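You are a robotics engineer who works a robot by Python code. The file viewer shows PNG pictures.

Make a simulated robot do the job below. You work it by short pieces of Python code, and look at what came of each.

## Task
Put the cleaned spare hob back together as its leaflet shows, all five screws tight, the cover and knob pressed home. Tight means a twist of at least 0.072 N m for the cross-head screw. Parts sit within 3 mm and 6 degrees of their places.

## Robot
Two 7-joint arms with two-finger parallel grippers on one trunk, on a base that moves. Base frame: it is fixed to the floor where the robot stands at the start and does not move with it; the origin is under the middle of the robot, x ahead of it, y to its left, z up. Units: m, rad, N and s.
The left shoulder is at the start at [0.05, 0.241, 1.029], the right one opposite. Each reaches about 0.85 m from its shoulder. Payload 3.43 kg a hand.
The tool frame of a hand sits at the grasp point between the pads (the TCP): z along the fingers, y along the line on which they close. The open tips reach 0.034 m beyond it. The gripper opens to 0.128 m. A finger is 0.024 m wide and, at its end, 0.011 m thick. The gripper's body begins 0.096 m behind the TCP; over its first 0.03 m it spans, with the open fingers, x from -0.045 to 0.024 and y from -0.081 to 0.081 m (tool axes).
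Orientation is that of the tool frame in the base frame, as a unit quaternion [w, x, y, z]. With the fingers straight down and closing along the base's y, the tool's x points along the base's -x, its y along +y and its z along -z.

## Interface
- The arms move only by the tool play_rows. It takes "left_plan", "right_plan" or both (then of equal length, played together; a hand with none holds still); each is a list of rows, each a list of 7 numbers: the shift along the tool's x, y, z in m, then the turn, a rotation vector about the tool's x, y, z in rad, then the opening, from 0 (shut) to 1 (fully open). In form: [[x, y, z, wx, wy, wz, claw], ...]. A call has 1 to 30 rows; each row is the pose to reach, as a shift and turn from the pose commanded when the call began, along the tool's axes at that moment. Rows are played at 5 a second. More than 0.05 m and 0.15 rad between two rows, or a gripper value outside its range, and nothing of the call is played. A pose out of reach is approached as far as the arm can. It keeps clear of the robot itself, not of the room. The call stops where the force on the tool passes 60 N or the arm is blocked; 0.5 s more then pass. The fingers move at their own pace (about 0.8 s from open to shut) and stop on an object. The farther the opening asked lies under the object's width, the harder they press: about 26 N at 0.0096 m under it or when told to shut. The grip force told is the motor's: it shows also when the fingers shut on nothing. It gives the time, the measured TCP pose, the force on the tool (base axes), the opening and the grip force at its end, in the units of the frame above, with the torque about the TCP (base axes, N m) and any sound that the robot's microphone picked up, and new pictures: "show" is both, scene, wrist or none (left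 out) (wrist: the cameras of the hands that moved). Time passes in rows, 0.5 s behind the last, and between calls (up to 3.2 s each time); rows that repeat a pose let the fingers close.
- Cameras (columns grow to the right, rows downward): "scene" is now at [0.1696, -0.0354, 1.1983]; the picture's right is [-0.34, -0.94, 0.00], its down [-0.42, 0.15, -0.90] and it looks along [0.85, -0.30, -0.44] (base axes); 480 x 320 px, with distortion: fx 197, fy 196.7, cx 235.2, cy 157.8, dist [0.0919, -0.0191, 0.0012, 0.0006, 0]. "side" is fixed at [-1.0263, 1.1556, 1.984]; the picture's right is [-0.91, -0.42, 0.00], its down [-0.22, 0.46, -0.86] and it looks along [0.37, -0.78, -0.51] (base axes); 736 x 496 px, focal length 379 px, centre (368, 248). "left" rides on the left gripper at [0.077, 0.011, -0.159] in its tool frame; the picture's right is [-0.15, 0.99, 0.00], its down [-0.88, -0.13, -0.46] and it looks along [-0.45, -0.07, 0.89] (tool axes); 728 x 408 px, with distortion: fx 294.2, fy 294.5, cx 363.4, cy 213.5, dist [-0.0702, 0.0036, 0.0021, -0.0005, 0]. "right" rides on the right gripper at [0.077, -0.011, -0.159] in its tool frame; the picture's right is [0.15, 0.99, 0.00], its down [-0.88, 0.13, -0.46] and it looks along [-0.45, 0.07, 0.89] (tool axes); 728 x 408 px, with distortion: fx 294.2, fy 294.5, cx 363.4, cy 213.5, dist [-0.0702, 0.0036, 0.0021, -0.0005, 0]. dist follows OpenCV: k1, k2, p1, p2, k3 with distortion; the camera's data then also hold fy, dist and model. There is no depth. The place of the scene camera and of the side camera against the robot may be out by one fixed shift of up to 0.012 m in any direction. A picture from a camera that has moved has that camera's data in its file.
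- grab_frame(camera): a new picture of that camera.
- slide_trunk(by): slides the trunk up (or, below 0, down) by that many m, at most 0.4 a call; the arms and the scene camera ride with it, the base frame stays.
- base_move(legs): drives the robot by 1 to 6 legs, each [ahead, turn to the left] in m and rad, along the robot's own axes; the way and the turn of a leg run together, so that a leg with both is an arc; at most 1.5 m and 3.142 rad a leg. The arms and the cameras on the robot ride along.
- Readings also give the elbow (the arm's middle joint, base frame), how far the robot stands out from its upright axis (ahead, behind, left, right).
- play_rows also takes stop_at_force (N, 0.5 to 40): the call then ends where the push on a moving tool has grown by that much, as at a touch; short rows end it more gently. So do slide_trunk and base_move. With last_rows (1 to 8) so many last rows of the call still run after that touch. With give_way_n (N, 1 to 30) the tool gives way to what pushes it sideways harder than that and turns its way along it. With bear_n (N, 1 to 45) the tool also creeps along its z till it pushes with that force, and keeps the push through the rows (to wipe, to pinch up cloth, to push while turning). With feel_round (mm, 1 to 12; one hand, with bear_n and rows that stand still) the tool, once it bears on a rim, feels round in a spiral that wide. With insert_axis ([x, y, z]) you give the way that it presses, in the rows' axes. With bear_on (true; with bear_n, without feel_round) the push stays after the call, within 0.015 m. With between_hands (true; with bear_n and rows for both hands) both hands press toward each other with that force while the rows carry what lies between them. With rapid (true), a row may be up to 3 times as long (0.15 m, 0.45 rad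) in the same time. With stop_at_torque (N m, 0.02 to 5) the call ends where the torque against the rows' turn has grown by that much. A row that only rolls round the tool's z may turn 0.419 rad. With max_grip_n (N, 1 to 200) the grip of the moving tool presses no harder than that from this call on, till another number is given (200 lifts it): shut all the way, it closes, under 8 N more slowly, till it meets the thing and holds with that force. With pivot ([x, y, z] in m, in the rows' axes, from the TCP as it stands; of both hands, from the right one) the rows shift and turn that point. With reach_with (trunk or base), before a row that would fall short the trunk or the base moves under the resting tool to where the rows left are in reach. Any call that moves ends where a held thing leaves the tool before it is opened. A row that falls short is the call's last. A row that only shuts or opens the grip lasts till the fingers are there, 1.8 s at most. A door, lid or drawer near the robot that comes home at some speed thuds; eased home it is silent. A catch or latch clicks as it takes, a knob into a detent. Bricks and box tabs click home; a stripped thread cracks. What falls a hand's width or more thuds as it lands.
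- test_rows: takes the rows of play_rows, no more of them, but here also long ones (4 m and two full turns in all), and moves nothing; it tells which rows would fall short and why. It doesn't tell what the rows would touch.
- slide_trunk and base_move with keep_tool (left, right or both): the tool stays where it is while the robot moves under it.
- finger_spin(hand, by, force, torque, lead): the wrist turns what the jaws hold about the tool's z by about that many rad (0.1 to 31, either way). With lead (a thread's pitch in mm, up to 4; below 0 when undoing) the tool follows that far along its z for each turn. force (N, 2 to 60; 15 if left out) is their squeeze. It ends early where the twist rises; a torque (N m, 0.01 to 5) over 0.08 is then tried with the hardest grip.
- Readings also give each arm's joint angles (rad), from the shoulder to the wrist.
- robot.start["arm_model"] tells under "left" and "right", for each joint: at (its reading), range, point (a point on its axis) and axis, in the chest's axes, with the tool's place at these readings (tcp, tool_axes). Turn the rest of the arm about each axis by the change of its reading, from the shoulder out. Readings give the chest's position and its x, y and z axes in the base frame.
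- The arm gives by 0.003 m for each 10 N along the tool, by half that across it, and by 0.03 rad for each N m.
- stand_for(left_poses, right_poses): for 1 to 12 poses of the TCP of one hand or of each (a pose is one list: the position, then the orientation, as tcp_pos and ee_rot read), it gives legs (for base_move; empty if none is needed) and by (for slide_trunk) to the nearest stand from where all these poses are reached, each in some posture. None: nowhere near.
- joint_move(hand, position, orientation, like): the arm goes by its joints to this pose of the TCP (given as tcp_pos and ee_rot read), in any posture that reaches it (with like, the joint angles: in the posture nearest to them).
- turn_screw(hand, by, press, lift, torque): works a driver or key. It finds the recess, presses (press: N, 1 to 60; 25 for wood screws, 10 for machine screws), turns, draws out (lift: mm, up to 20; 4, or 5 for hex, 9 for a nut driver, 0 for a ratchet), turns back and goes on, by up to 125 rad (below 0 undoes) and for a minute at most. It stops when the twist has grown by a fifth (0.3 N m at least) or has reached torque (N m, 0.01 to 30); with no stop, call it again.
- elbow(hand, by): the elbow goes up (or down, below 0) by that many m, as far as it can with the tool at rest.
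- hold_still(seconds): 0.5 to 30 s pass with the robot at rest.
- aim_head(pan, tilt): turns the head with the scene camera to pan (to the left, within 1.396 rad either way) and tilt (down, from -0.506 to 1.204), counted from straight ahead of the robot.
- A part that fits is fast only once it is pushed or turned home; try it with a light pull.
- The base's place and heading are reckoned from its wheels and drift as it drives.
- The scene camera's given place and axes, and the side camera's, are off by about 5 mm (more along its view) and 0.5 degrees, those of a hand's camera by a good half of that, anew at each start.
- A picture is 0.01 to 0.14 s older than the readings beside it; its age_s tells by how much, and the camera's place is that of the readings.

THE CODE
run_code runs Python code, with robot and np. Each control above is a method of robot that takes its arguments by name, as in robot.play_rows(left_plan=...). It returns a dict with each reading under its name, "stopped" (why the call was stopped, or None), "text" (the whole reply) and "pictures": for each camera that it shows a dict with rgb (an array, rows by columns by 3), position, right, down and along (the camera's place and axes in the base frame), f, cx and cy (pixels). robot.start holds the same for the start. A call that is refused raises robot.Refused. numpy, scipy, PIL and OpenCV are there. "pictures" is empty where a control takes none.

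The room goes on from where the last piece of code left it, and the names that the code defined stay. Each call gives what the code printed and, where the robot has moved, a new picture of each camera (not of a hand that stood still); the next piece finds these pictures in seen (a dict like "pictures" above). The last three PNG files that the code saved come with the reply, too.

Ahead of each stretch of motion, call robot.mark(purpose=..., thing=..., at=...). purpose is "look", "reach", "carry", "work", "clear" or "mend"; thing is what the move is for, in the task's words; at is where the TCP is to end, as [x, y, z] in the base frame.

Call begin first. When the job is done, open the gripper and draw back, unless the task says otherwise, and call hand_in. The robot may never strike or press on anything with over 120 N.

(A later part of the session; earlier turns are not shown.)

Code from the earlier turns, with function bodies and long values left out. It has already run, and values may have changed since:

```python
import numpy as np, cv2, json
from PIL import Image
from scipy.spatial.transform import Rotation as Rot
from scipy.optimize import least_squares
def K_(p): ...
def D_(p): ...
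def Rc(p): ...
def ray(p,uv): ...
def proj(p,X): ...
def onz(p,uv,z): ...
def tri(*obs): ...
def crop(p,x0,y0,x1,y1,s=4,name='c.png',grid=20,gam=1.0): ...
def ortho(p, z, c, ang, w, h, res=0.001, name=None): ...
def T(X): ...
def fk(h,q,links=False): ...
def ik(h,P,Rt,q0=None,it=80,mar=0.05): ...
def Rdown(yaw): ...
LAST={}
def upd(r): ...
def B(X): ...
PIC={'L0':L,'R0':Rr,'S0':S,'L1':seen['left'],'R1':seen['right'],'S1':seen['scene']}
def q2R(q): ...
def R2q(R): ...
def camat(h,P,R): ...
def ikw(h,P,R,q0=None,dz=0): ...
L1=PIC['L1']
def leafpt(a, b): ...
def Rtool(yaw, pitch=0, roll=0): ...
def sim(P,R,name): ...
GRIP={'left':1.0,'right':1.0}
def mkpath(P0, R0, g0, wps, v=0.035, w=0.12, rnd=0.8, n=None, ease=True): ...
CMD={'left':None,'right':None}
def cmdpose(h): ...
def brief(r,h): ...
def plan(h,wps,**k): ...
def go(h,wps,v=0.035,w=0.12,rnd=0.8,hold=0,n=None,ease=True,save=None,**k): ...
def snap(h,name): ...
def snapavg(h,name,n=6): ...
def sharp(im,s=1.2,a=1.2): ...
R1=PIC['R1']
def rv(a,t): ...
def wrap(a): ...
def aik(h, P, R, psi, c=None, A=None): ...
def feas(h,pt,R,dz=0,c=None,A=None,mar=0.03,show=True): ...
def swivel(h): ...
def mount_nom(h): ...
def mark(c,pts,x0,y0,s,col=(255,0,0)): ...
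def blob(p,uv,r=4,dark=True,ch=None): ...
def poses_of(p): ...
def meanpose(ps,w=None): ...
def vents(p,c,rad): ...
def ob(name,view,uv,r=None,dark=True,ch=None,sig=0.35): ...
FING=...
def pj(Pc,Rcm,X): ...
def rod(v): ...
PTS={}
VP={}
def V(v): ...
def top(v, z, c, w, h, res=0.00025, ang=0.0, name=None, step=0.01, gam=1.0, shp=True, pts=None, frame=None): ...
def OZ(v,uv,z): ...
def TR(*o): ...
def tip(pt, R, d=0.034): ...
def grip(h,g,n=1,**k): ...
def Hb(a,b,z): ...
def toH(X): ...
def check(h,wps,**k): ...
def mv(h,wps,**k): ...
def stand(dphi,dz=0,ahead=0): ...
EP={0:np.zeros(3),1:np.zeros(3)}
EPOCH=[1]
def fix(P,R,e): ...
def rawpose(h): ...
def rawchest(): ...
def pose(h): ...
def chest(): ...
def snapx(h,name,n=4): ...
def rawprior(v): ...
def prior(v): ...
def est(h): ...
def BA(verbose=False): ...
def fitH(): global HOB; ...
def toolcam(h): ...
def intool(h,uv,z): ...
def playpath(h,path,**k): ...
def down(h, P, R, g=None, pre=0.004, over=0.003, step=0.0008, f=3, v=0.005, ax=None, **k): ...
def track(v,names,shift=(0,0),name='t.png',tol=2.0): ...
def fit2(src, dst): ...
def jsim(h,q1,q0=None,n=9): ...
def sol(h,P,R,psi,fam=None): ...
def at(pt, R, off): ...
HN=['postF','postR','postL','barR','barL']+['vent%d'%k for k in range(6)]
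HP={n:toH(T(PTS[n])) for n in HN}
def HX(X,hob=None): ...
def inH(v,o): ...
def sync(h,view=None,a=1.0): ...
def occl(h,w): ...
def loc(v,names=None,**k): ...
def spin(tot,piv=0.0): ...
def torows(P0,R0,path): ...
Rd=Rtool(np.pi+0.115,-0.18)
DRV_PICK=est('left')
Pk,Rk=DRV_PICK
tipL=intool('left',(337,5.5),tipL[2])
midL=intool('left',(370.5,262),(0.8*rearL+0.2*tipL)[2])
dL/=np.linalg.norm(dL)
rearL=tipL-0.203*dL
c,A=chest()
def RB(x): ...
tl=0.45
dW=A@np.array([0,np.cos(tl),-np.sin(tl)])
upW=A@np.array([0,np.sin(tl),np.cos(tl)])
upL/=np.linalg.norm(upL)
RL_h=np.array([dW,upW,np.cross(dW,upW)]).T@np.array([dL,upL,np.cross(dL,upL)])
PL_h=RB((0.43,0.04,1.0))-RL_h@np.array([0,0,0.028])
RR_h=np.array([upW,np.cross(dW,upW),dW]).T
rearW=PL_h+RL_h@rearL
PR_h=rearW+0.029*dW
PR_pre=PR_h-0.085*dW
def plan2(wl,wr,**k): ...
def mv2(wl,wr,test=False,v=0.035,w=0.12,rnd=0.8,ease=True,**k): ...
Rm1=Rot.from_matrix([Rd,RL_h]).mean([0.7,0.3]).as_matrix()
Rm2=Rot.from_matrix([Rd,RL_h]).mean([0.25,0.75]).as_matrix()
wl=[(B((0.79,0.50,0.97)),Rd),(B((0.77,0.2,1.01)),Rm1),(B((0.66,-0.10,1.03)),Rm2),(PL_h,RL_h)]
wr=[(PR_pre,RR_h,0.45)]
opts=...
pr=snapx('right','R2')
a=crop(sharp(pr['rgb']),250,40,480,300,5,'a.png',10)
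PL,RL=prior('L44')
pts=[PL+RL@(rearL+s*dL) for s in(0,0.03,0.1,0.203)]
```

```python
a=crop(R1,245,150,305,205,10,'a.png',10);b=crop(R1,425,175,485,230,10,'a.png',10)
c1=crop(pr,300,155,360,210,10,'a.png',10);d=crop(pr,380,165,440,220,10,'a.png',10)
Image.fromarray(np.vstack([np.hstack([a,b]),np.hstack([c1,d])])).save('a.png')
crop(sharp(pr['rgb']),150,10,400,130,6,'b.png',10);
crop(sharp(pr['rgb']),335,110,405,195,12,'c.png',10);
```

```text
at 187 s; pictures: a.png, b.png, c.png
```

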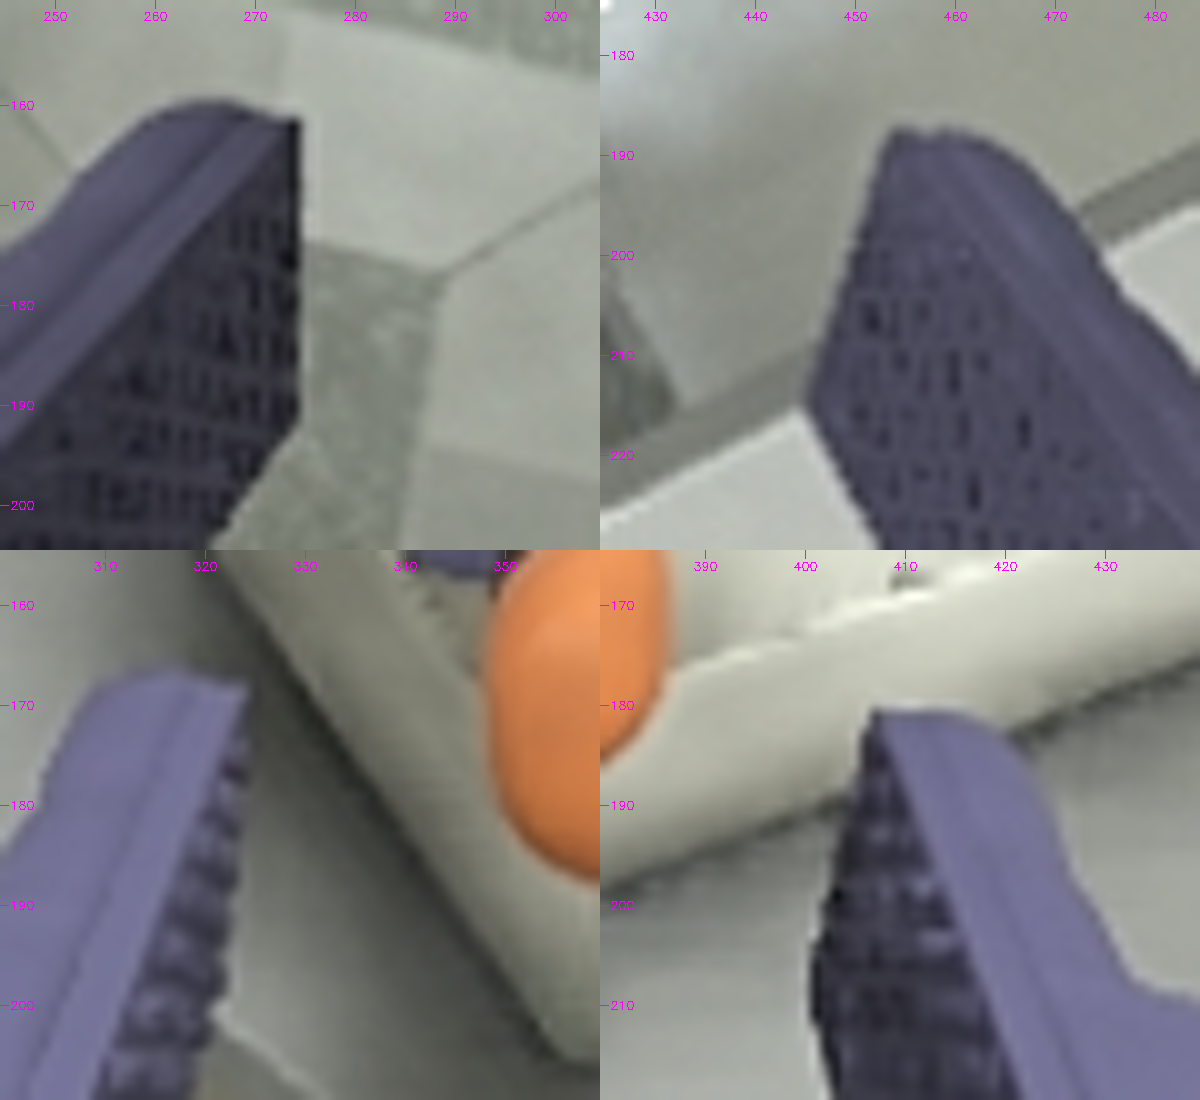

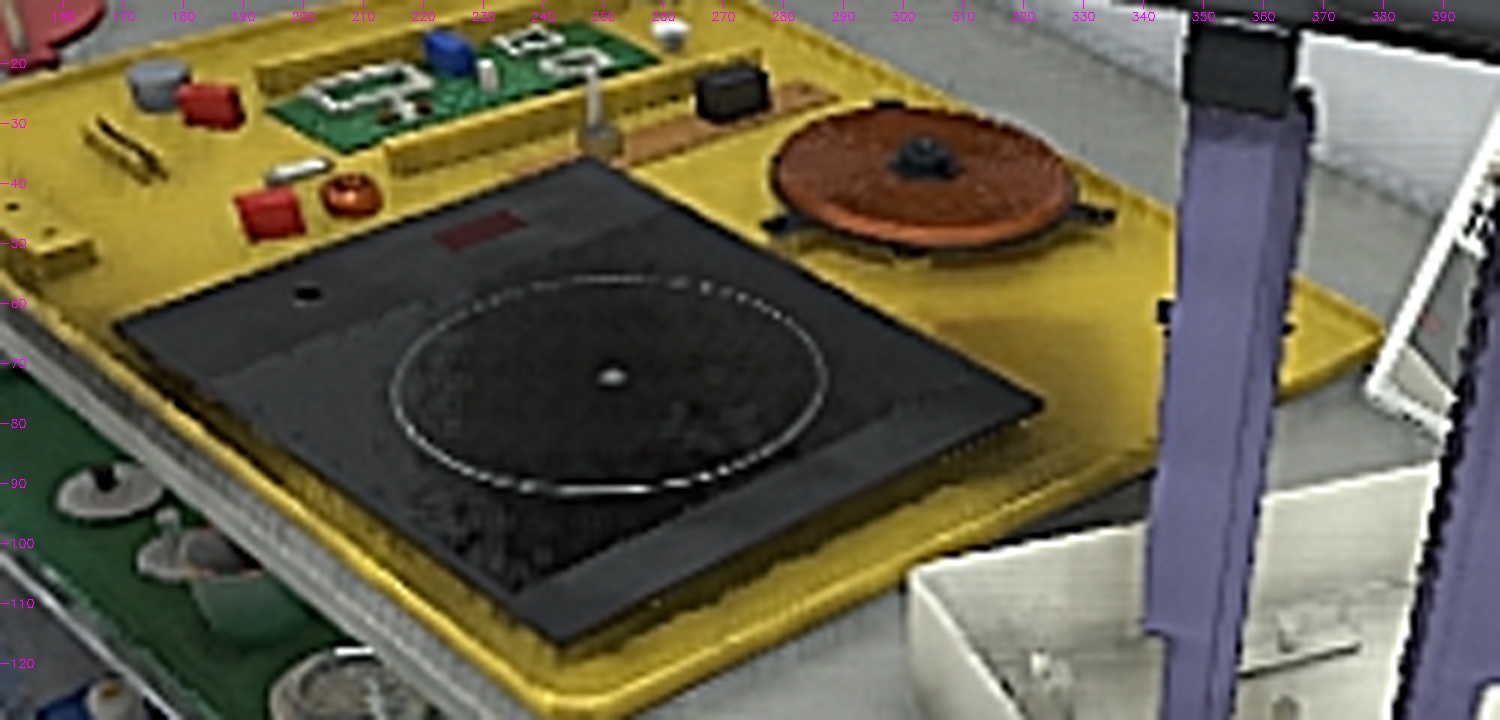

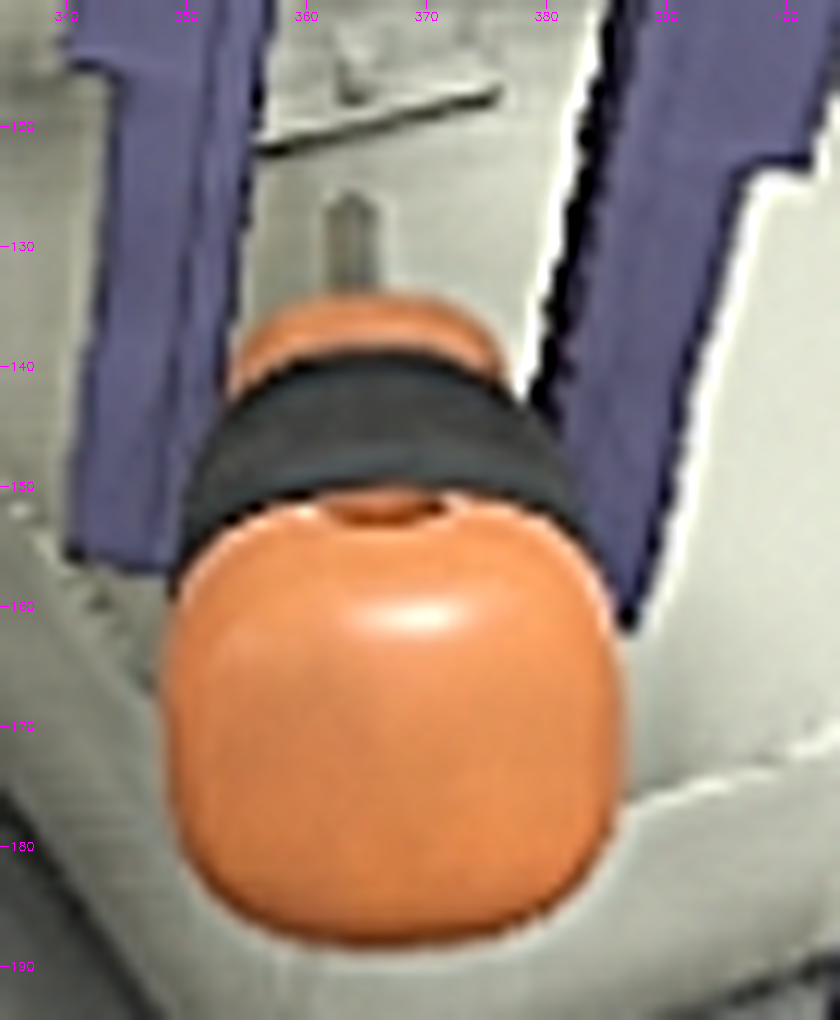

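```python
FING['right']=[((1,-1),0.1278,(274.6,161.3)),((-1,-1),0.1278,(274.4,192)),((1,1),0.1278,(453.6,187)),((-1,1),0.1278,(444.8,214.8)),((1,-1),0.058,(324.3,167.8)),((1,1),0.058,(406.7,180.2)),((-1,1),0.058,(400.3,208.5))]
R1.update(hand='right',q=[2.199,0.834,-1.484,1.751,-1.012,2.011,-2.077],chest=L1['chest'],tcp=(np.array([0.1883,-0.498,1.0627]),q2R([0.001,0.503,0.864,0.0])),w=0.1278)
for n,u in dict(postF=(585.9,243.5),postL=(616.4,293.4),barL=(591.8,303.1)).items(): ob(n,'R1',u)
for n,u in dict(dot=(251.5,72),covBLc=(323.7,76.7),covFLc=(247.5,35),leafBL=(377.3,75.3)).items(): ob(n,'R2',u,sig=0.8)
BA(verbose=('dot','cov','leaf','post'))
PL,RL=prior('L44'); PR,RR=VP['R2']; vr=V('R2'); vl=V('L44')
X,e=tri((vl,(337,5.5)),(vr,(363.8,125.8))); print('tip in L',RL.T@(X-PL),e,tipL)
d=RL@dL; up=RR[:,0]; side=RR[:,1]; rear=PL+RL@rearL
def f(x):
    r_=rear+x[0]*up+x[1]*side; pts=proj(vr,[r_+0.014*d+0.0163*up,r_+0.003*d-0.0147*up,r_+0.008*d])
    return [pts[0][1]-150.3,pts[1][1]-188.6,pts[2][0]-367.2]
s=least_squares(f,[0,0.]); print(s.x,s.fun)
rear2=rear+s.x[0]*up+s.x[1]*side; print('rear in L',RL.T@(rear2-PL),rearL)
print('in R: rear',RR.T@(rear2-PR),'tip',RR.T@(X-PR))
```

```text
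mountL [ 2.94  0.81  3.73 -2.61 -0.09 -3.51 -0.27] +- [0.4  0.35 0.53] R [ 2.59 -1.37 -3.05  0.44  0.49 -4.01 -0.49] chi2 62.7 dof 218 ep [ 0.  -0.6 -2.1] [0.3 0.5 0.7]
   postF [ 0.6877 -0.1751  0.8358] [0.4 0.4 0.7] 7
   postR [ 0.7898 -0.2883  0.8359] [0.4 0.4 0.8] 7
   postL [ 0.8368 -0.1435  0.836 ] [0.4 0.5 0.8] 7
     dot [0.6782 0.1853 0.8201] [0.4 0.7 1.1] 4
  covFLc [0.7914 0.363  0.8207] [0.6 0.6 1.3] 3
  covBLc [0.8024 0.0637 0.8221] [0.5 0.4 1.2] 4
  leafBL [0.9566 0.0123 0.8026] [1.  0.6 1.4] 4
tip in L [0.1164 0.0008 0.0551] [0.9, 0.4] [0.1164 0.0013 0.0555]
[0.0008 0.0011] [-1.0773  1.1586  0.001 ]
rear in L [-0.0806 -0.0004  0.0067] [-0.0808 -0.0015  0.0074]
in R: rear [0.0036 0.0024 0.057 ] tip [0.0033 0.0005 0.2599]
at 187 s; pictures: none, as the robot has not moved
```

```python
d=X-rear2; d/=np.linalg.norm(d); sd_=RL[:,1]*np.sign(RL[:,1]@RR[:,1]); sd_=sd_-d*(sd_@d); sd_/=np.linalg.norm(sd_)
Rt=np.array([np.cross(sd_,d),sd_,d]).T; Pt_=rear2+0.029*d
sync('right','R2',0.7)
robot.mark(purpose='reach',thing="the screwdriver's handle",at=list(Pt_))
r=mv('right',[(Pt_-0.06*d,Rt,0.42),(Pt_,Rt,0.36)],v=0.012,stop_at_force=5)
pr=snapx('right','R3'); PR,RR=prior('R3'); print('in R: rear',RR.T@(rear2-PR),'tip',RR.T@(X-PR))
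a=crop(sharp(pr['rgb']),300,110,430,260,7,'a.png',10); mark(a,proj(toolcam('right'),[[0,0,z] for z in(-0.029,0,0.034,0.07,0.174)]),300,110,7,(0,255,0)); Image.fromarray(a).save('a.png')
```

```text
right T [ 0.4684 -0.3278  1.0278] z [ 0.704  0.557 -0.441] xang -2.475 F [-0.0707 -0.6671 -0.1   ] M [0.0, 0.02, -0.02] w 0.0471 gf 0.1 q [1.546, 0.834, -1.829, 1.866, -0.555, 0.541, -1.306]
  stopped: None | right joints allow a turn about the tool's z of: [5.236, -2.094]
  err mm [-0.1  2.6  1.1] rot [0.0008 0.0019 0.003 ]
in R: rear [-0.0014  0.0017 -0.0302] tip [-0.0014  0.0026  0.1727]
at 191 s; pictures: scene, right, side, a.png
```

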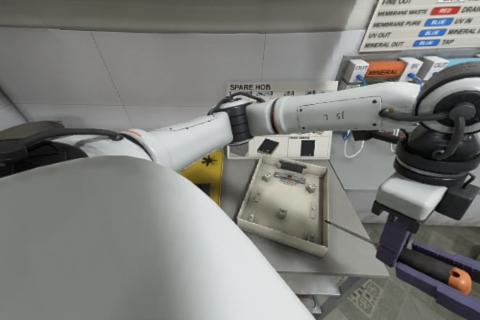

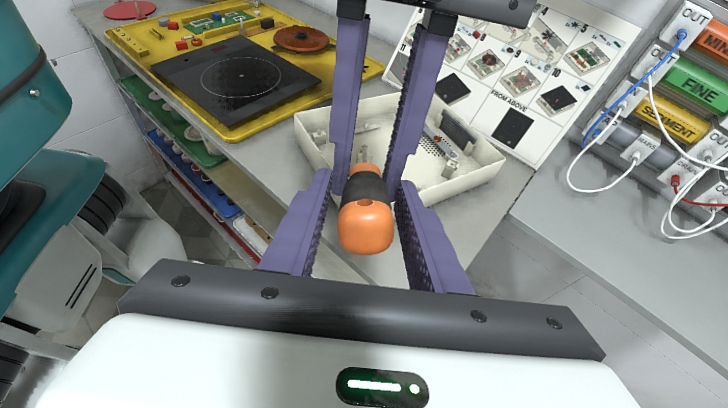

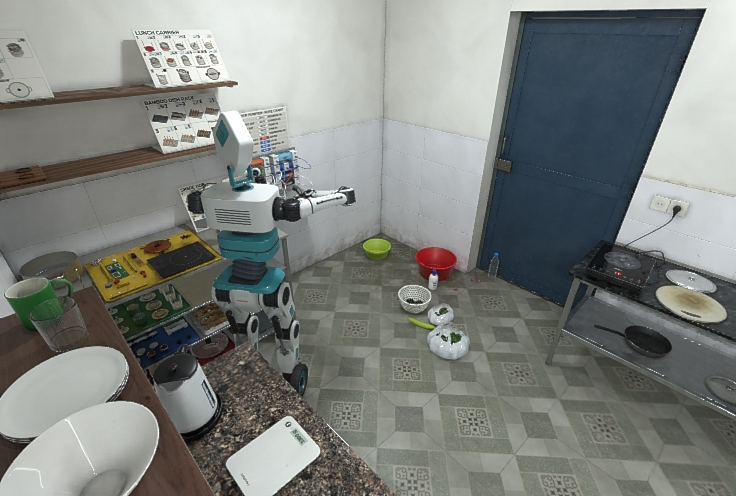

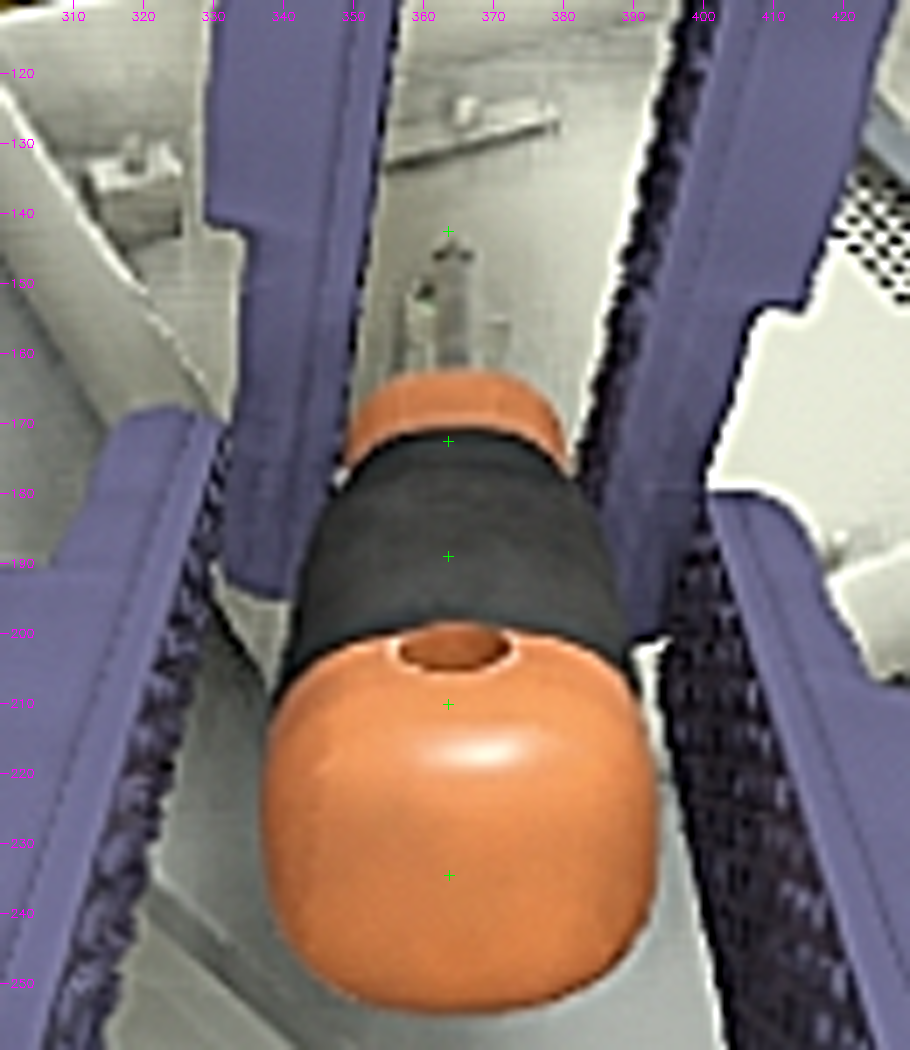

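```python
P,R=cmdpose('right')
r=playpath('right',[(P+R@[-0.0012,0.0010,0],R,0.33),(P+R@[-0.0012,0.0010,0],R,0.0),(P+R@[-0.0012,0.0010,0],R,0.0)],max_grip_n=200)
if r['right_grasp_force']<20: r=grip('right',0.0)
brief(r,'left')
snapx('right','R4')
robot.mark(purpose='clear',thing='the screwdriver (left hand lets go)',at=LAST['left_tcp_pos'])
r=grip('left',0.38)
pl=snapx('left','L45'); pr=snapx('right','R5'); brief(r,'right')
a=crop(sharp(pr['rgb']),300,110,430,260,7,'a.png',10); mark(a,proj(toolcam('right'),[[0,0,z] for z in(-0.029,0,0.034,0.07,0.174)]),300,110,7,(0,255,0))
b=crop(sharp(pl['rgb']),290,0,440,300,3.5,'a.png',0); Image.fromarray(np.hstack([a,b])).save('a.png')
```

```text
right T [ 0.468  -0.3298  1.0251] z [ 0.705  0.558 -0.437] xang -2.474 F [-0.7493 -0.2803  0.    ] M [0.04, 0.13, 0.03] w 0.0329 gf 25.7 q [1.536, 0.836, -1.822, 1.859, -0.552, 0.546, -1.316]
  stopped: None | right joints allow a turn about the tool's z of: [5.236, -2.094]
left T [ 0.511  -0.2966  1.0282] z [-0.163 -0.131 -0.978] xang -2.469 F [ 0.9831 -0.0593 -1.3   ] M [-0.04, -0.12, 0.04] w 0.0271 gf 26.2 q [1.274, 0.433, -1.08, 1.806, -1.707, 1.773, 2.873]
  stopped: None | right joints allow a turn about the tool's z of: [5.236, -2.094]
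left T [ 0.5109 -0.2966  1.0284] z [-0.163 -0.131 -0.978] xang -2.469 F [-0.1058 -0.5734 -0.3   ] M [-0.01, 0.01, 0.01] w 0.0491 gf 0.1 q [1.274, 0.433, -1.08, 1.808, -1.707, 1.773, 2.873]
  stopped: None | left joints allow a turn about the tool's z of: [5.76, -0.175]
right T [ 0.468  -0.33    1.0249] z [ 0.706  0.558 -0.436] xang -2.467 F [0.4097 0.0465 0.    ] M [-0.03, 0.04, 0.03] w 0.0329 gf 25.8 q [1.534, 0.836, -1.82, 1.859, -0.552, 0.545, -1.321]
  stopped: None | left joints allow a turn about the tool's z of: [5.76, -0.175]
at 193 s; pictures: scene, right, left, side, a.png
```

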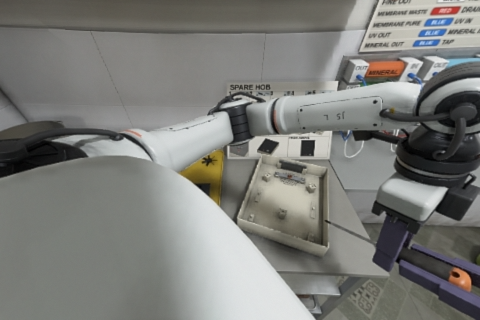

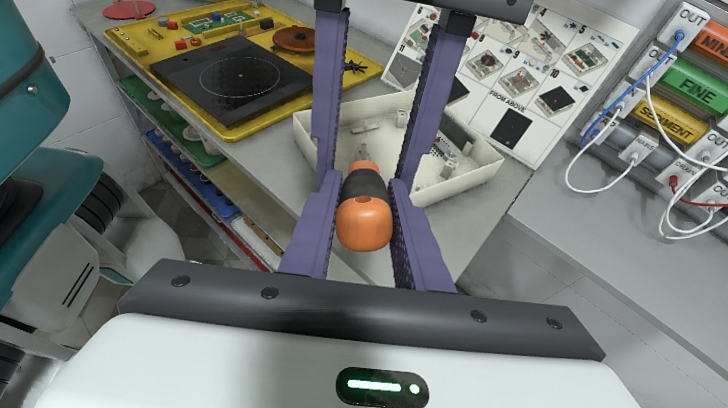

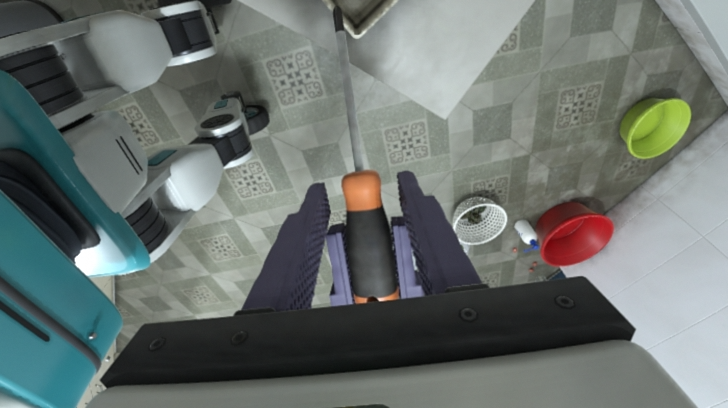

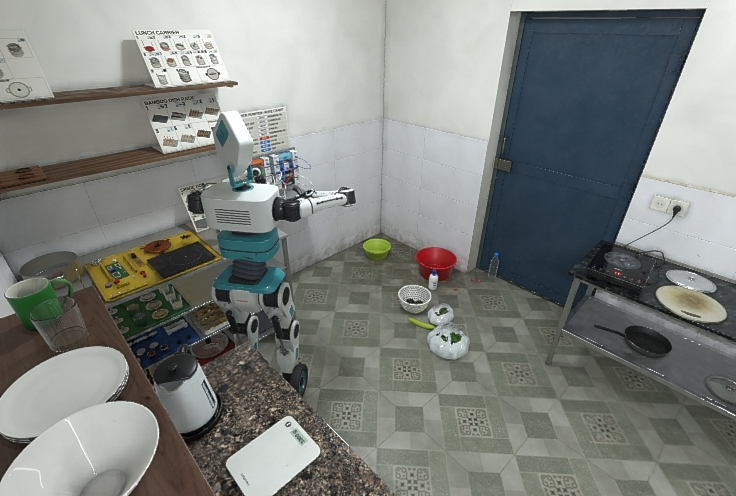

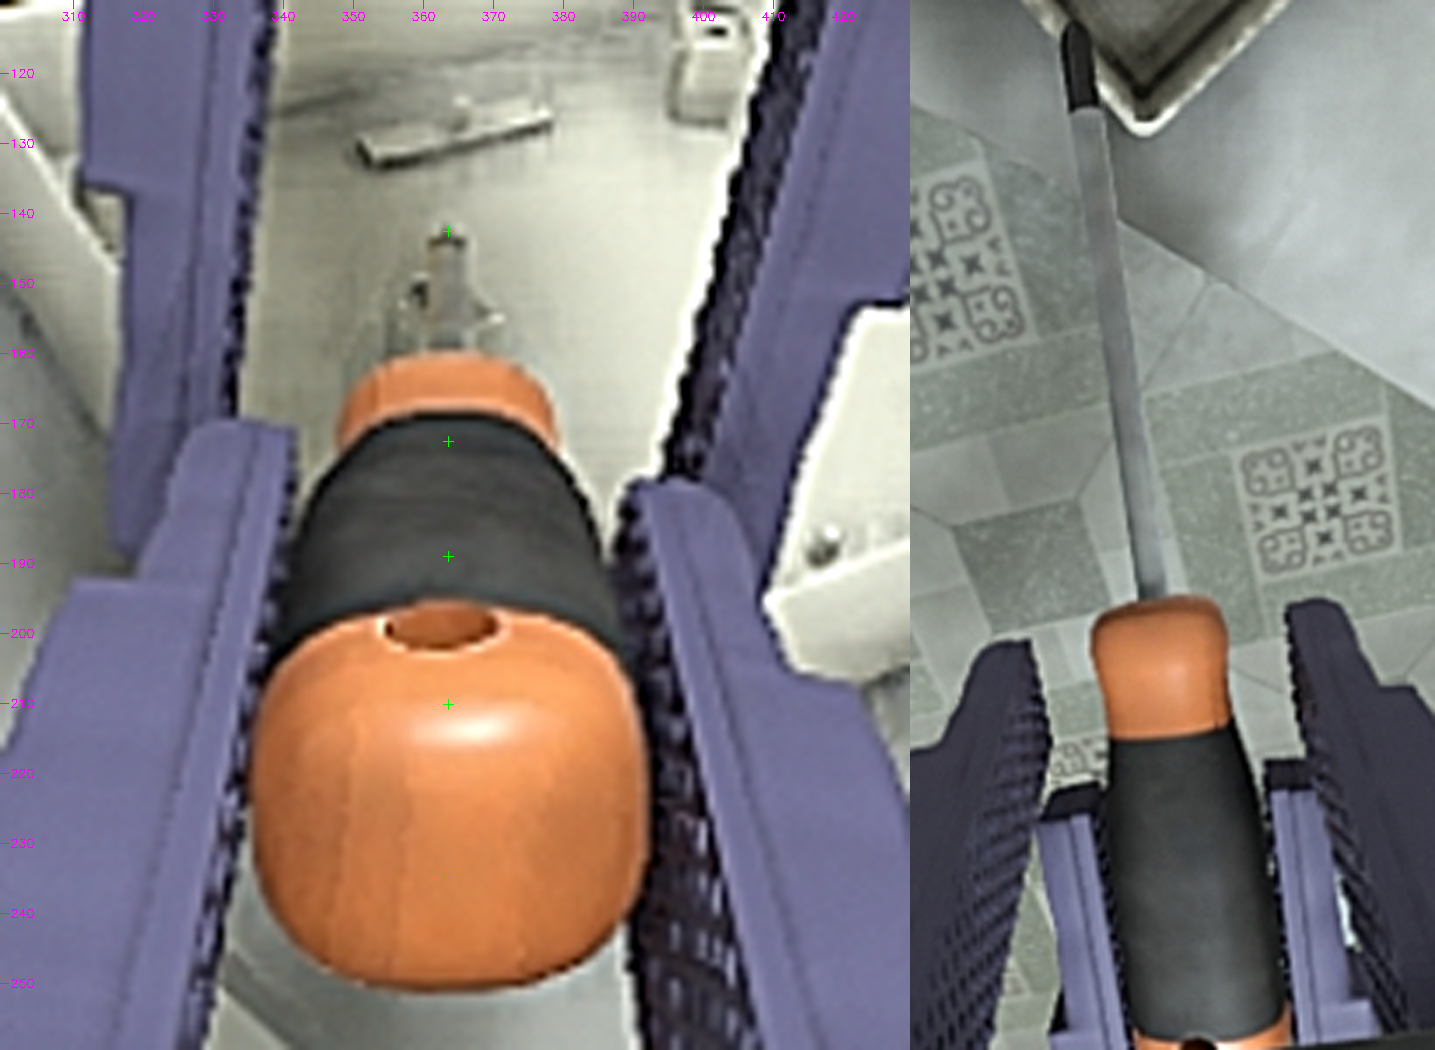

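```python
HAND_REL=(prior('L45'),prior('R5'))
X,e=tri((V('L45'),(337,5.5)),(V('R5'),(363.3,142.8))); PR,RR=prior('R5'); TIPR=RR.T@(X-PR); print(TIPR,e)
def Rrob(yaw,pitch=0):
    c,A=chest(); return Rtool(np.arctan2(A[1,0],A[0,0])+0.358+yaw,pitch)
c,A=chest()
P,R=cmdpose('left'); PRc,RRc=cmdpose('right')
wl=[(P-0.045*R[:,2],R,0.45),(RB((0.44,0.2,1.06)),Rrob(3.9),0.5),(RB((0.45,0.30,1.02)),Rrob(3.2),0.5)]
wr=[(RB((0.50,-0.30,1.06)),Rrob(-1.57))]
n=16
pl_,_=plan('left',wl,n=n); pr_,_=plan('right',wr,n=n-3); pr_=[(PRc,RRc,0.0)]*3+pr_
def play2(pl,pr,test=False,**k):
    rl,rr=torows(*cmdpose('left'),pl),torows(*cmdpose('right'),pr)
    t=robot.test_rows(left_plan=rl,right_plan=rr); ok='every row is in reach' in t['text'] and 'short' not in t['text']
    if not ok: print('TEST',t['text'][:900])
    if test: return ok
    if not ok: raise RuntimeError('not in reach')
    r=upd(robot.play_rows(left_plan=rl,right_plan=rr,**k))
    for h,s in(('left',pl),('right',pr)):
        GRIP[h]=s[-1][2]; CMD[h]=None if (r['stopped'] or 'bear_n' in k or np.linalg.norm(pose(h)[0]-s[-1][0])>0.007) else s[-1][:2]
    brief(r,'left'); brief(r,'right'); return r
robot.mark(purpose='carry',thing='the screwdriver, to the motor bar screws',at=list(B(Hb(0.078,-0.046,1.008))))
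r=play2(pl_,pr_)
def turn(d,ahead=0):
    r=upd(robot.base_move(legs=[[ahead,d]])); e=EPOCH[0]+1; EP[e]=EP[e-1].copy(); EPOCH[0]=e; CMD['left']=CMD['right']=None
    brief(r,'left'); brief(r,'right'); print('base',T([*r['robot x, y, heading'][:2],0]),r['robot x, y, heading'][2]+0.358); return r
r=turn(1.12)
pr=snapx('right','R6'); pl=snapx('left','L46')
```

```text
[-0.0001  0.0007  0.1731] [1.6, 0.9]
left T [ 0.7247 -0.1587  1.0197] z [-0.006 -0.    -1.   ] xang 2.286 F [ 0.6563  1.0997 -0.2   ] M [-0.03, 0.01, 0.01] w 0.0645 gf 0.1 q [1.466, 1.021, -1.325, 1.808, -1.581, 1.737, 0.843]
  stopped: None | left joints allow a turn about the tool's z of: [3.84, -2.094] / right joints allow a turn about the tool's z of: [4.014, -2.094]
right T [ 0.2779 -0.5628  1.0597] z [ 0.008  0.002 -1.   ] xang -2.487 F [ 0.1287 -0.0586 -0.9   ] M [0.03, 0.0, -0.01] w 0.0329 gf 25.6 q [2.143, 0.817, -2.168, 1.571, -1.185, 1.419, -0.963]
  stopped: None | left joints allow a turn about the tool's z of: [3.84, -2.094] / right joints allow a turn about the tool's z of: [4.014, -2.094]
left T [0.5926 0.4028 1.0189] z [-0.003 -0.003 -1.   ] xang -2.874 F [-0.4447  0.0472 -0.1   ] M [-0.01, -0.02, -0.01] w 0.0645 gf 0.0 q [1.466, 1.023, -1.325, 1.813, -1.581, 1.737, 0.846]
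right T [ 0.762  -0.1759  1.0592] z [ 0.004  0.007 -1.   ] xang -1.366 F [-0.2338  0.3396 -0.6   ] M [-0.06, 0.01, 0.01] w 0.0329 gf 25.6 q [2.145, 0.82, -2.168, 1.571, -1.185, 1.421, -0.965]
base [0.2119 0.0178 0.    ] 0.204
at 201 s; pictures: scene, right, left, side
```

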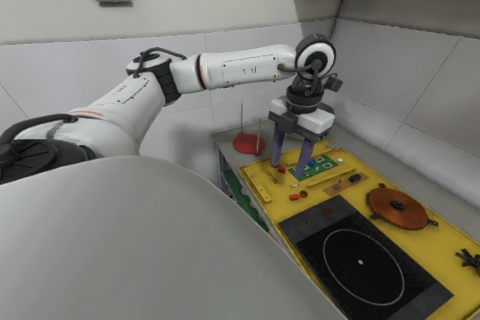

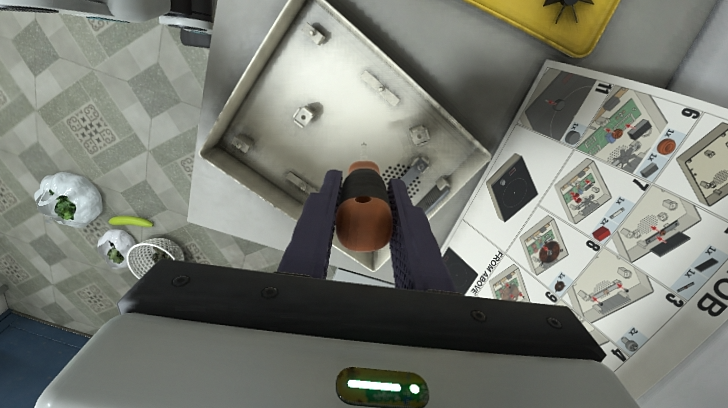

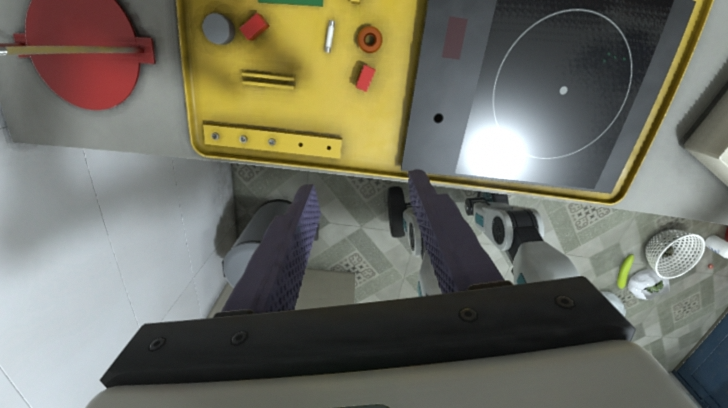

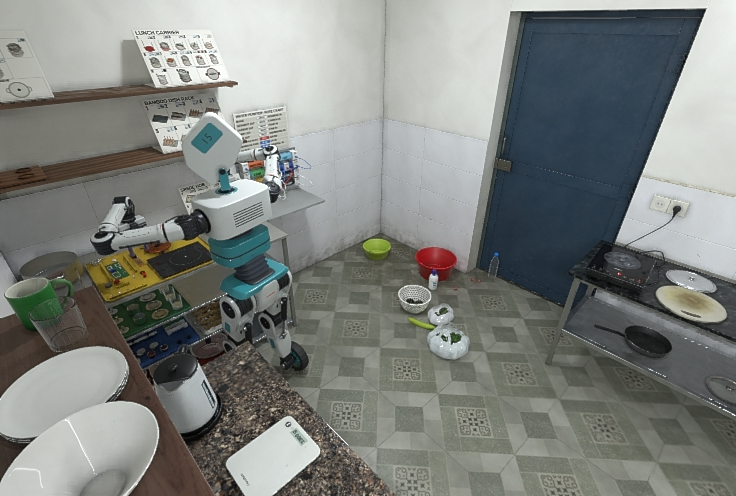

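```python
print(proj(V('L46'),[PTS['scr2'],PTS['scr3'],PTS['dot']]),proj(V('R6'),[PTS['fan'],PTS['leafBL']]),proj(V('R6'),HX([HP[n] for n in HN[:3]])))
print(blob(PIC['L46'],(272,141),5,False,(-.5,-.5,1)),blob(PIC['L46'],(244,138),5,False,(-.5,-.5,1)),blob(PIC['L46'],(563,90),6,False))
crop(sharp(PIC['R6']['rgb']),270,0,600,240,5,'a.png',20);
```

```text
[[266.9937 147.2487]
 [238.8906 144.6057]
 [556.0208  90.8578]] [[577.7623 -16.5594]
 [552.6285  49.0903]] [[307.7492 110.8563]
 [353.6699 211.2211]
 [425.2773 128.881 ]]
(271.38, 141.57) (242.82, 138.82) (563.04, 90.0)
at 201 s; pictures: a.png
```

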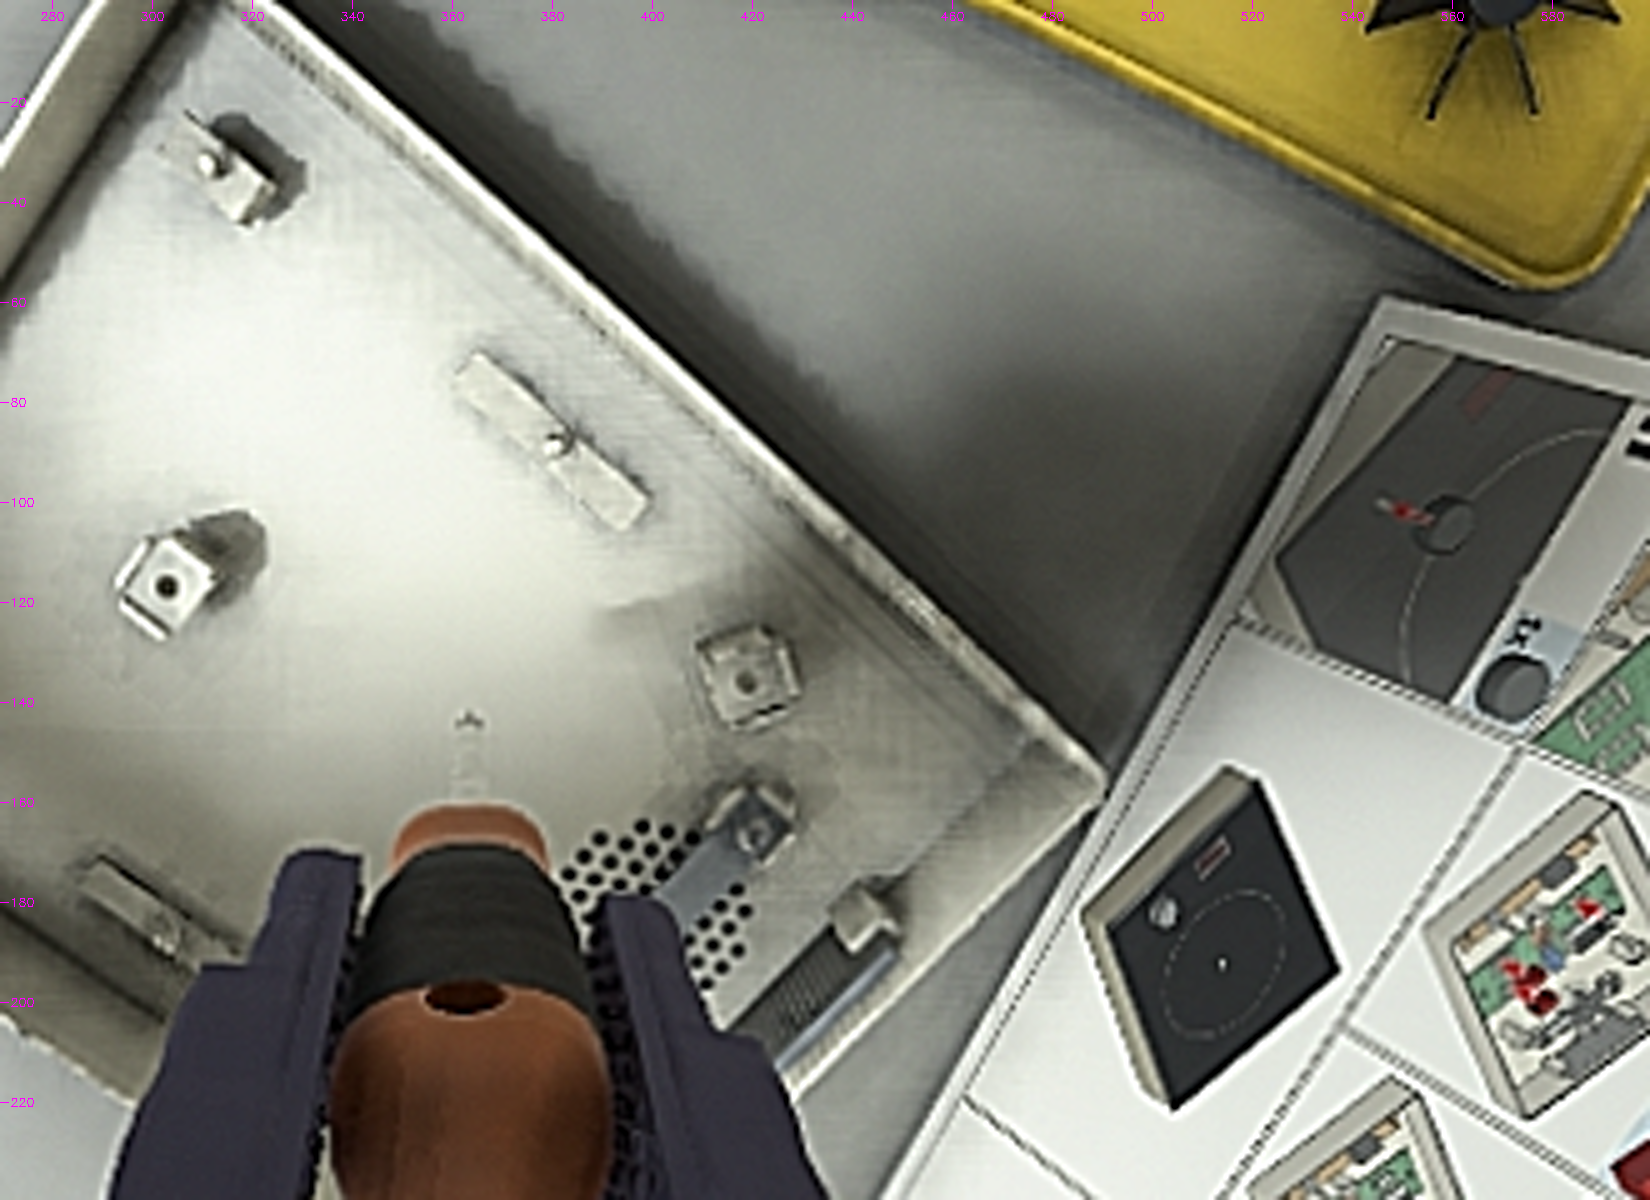

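```python
ob('scr2','L46',(271.4,141.5),5,False,(-.5,-.5,1));ob('scr3','L46',(243,138.8),5,False,(-.5,-.5,1));ob('dot','L46',(563,90),6,False);ob('leafBL','R6',(546,58.7))
BA(verbose=('dot',))
print(proj(V('R6'),HX([HP[n] for n in HN[:3]])))
loc('R6',['postF','postL','vent2'],sh=(2,2,5))
TIPR=intool('right',(363.3,142.8),0.1731); print(TIPR)
sync('right','R6')
Rr_=Rtool(-0.9)
wps=[(at(Hb(0.045,-0.03,0.86),Rr_,TIPR),Rr_),(at(Hb(0.078,-0.046,0.848),Rr_,TIPR),Rr_),(at(Hb(0.078,-0.046,0.838),Rr_,TIPR),Rr_)]
r=mv('right',wps,v=0.025); pr=snapx('right','R7'); loc('R7',sh=(1,1,3)); print(inH('R7',TIPR))
c=crop(sharp(pr['rgb']),325,105,405,175,14,'a.png',10); mark(c,proj(V('R7'),HX([[0.078,-0.046,0.8265]])),325,105,14); Image.fromarray(c).save('a.png')
```

```text
mountL [ 2.93  0.8   3.73 -2.78 -0.06 -3.22 -0.27] +- [0.4  0.35 0.53] R [ 2.52 -1.44 -3.19  0.08  1.06 -4.02 -0.49] chi2 65.8 dof 226 ep [ 0.9 -1.3 15.4] [0.7 1.1 1.6]
     dot [0.6785 0.185  0.8206] [0.4 0.5 0.8] 5
[[302.5261 115.8373]
 [347.1959 215.496 ]
 [418.9253 135.541 ]]
R6 hob moved [ 0.6 -0.9  3.4] view [-0.   0.1  0.1] res [0.1 0.2 0.1] HOB [ 0.7698 -0.2007] -0.3121
[ 0.0001 -0.0002  0.1731]
right T [ 0.831  -0.268   1.0104] z [ 0.006  0.    -1.   ] xang -0.899 F [ 0.4919  0.3976 -0.9   ] M [-0.02, -0.03, -0.02] w 0.0329 gf 25.5 q [1.955, 0.89, -2.133, 1.241, -1.26, 1.405, -1.765]
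  stopped: None | right joints allow a turn about the tool's z of: [4.712, -1.222]
  err mm [ 0.9  0.4 -0.7] rot [ 0.0004 -0.0063  0.0008]
R7 hob moved [1.1 0.3 2.1] view [-0.3  0.  -0. ] res [0.5 0.2 0.2 0.  0.  0.2] HOB [ 0.771  -0.2004] -0.31
[ 78.2408 -46.5777 837.6205]
at 202 s; pictures: scene, right, side, t.png, a.png
```

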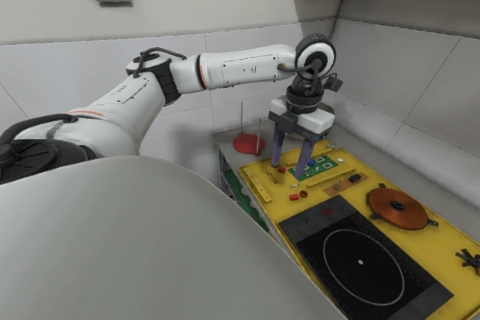

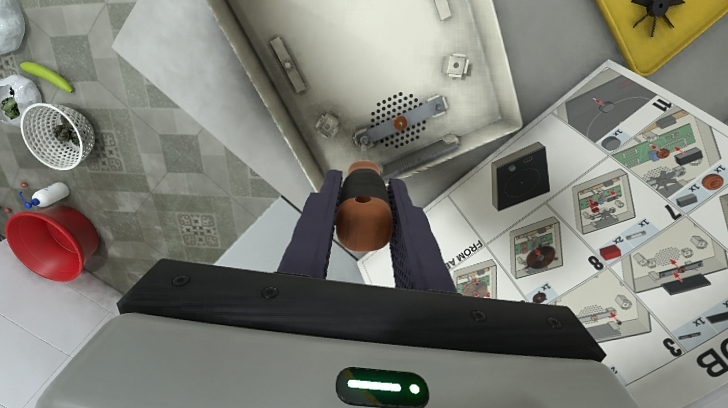

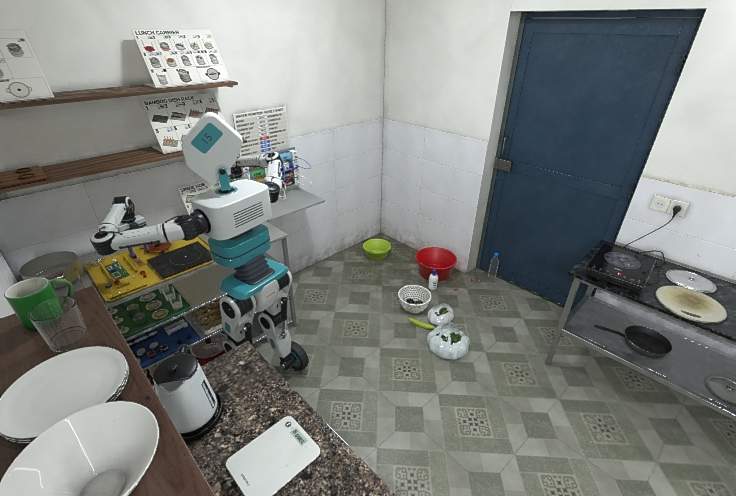

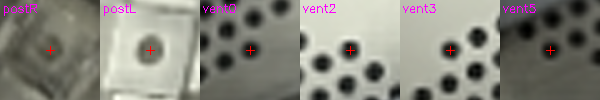

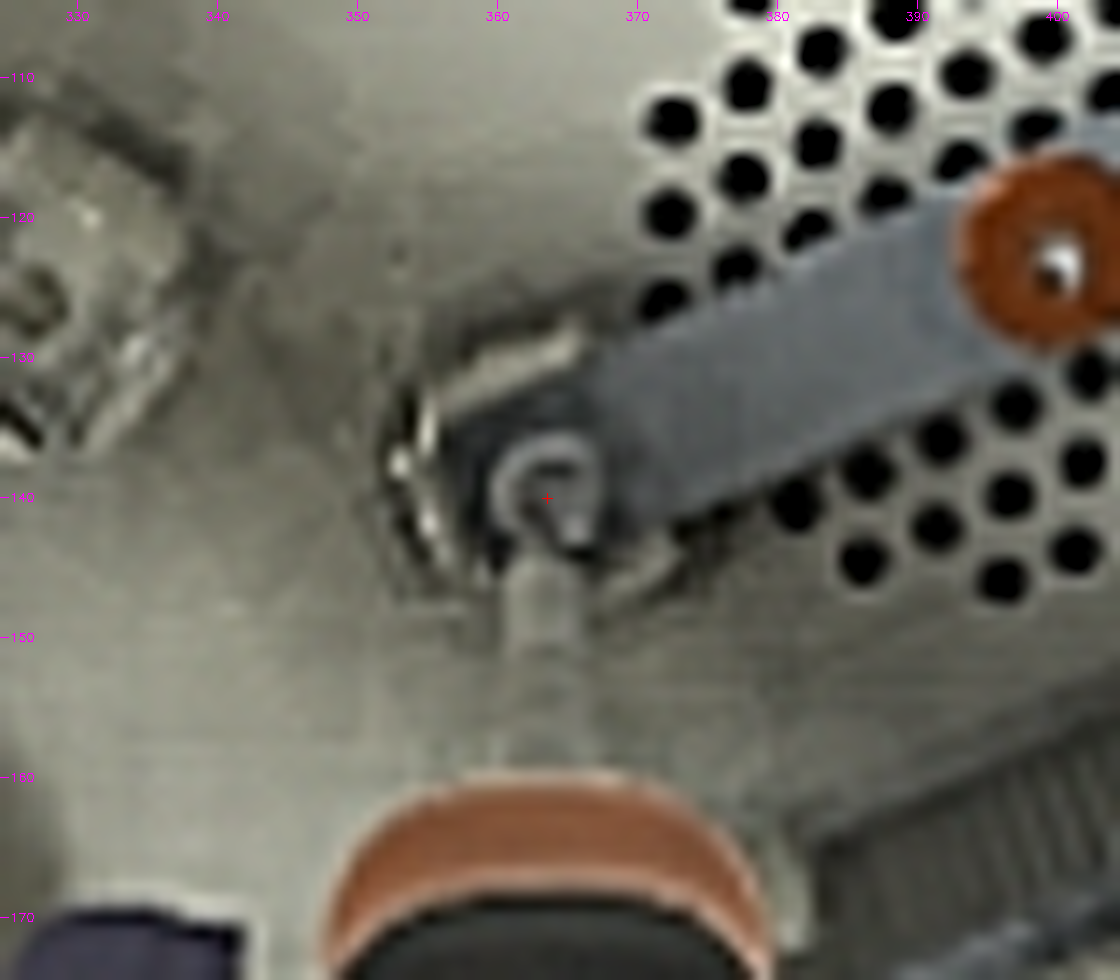

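```python
P,R=sync('right','R7',0.8)
robot.mark(purpose='work',thing='screw 1, with the screwdriver',at=list(at(Hb(0.078,-0.046,0.824),Rr_,TIPR)))
r=mv('right',[(at(Hb(0.078,-0.046,0.833),Rr_,TIPR),Rr_)],n=2)
print(inH('R7',TIPR)); P,R=est('right'); print(toH(T(P+R@TIPR)))
r=upd(robot.turn_screw(hand='right',by=50,press=10,lift=4,torque=0.12)); CMD['right']=None; brief(r,'right'); print(r['t'])
pr=snapx('right','R8'); loc('R8'); print(inH('R8',TIPR))
c=crop(sharp(pr['rgb']),325,105,405,175,14,'a.png',10); mark(c,proj(V('R8'),HX([[0.078,-0.046,0.824]])),325,105,14); Image.fromarray(c).save('a.png')
```

```text
right T [ 0.8328 -0.2674  1.0047] z [-0.005 -0.005 -1.   ] xang -0.899 F [-0.9716 -0.2567  0.4   ] M [-0.01, 0.0, -0.02] w 0.0329 gf 26.3 q [1.957, 0.866, -2.164, 1.22, -1.234, 1.396, -1.773]
  stopped: None | right joints allow a turn about the tool's z of: [4.887, -1.222]
  err mm [ 1.4  0.6 -1.4] rot [-0.0048  0.0054  0.0008]
[ 78.2408 -46.5777 837.6205]
[ 0.0779 -0.0465  0.8334]
right T [ 0.8307 -0.2683  1.0031] z [-0.007 -0.002 -1.   ] xang 1.381 F [-0.6671  0.0707 -0.7   ] M [-0.04, 0.01, -0.01] w 0.0328 gf 25.4 q [1.721, 0.927, -1.765, 1.22, -1.457, 1.541, 2.264]
  stopped: None | turned: 7.208
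257.1
  dropped postL
  dropped vent3
  dropped vent2
R8 hob moved [-0.2  1.9 -2.9] view [-0.  -0.   0.3] res [0.2 0.2 0.2] HOB [ 0.7708 -0.1985] -0.3129
[ 77.5998 -47.976  830.1505]
at 257 s; pictures: scene, right, side, t.png, a.png
```

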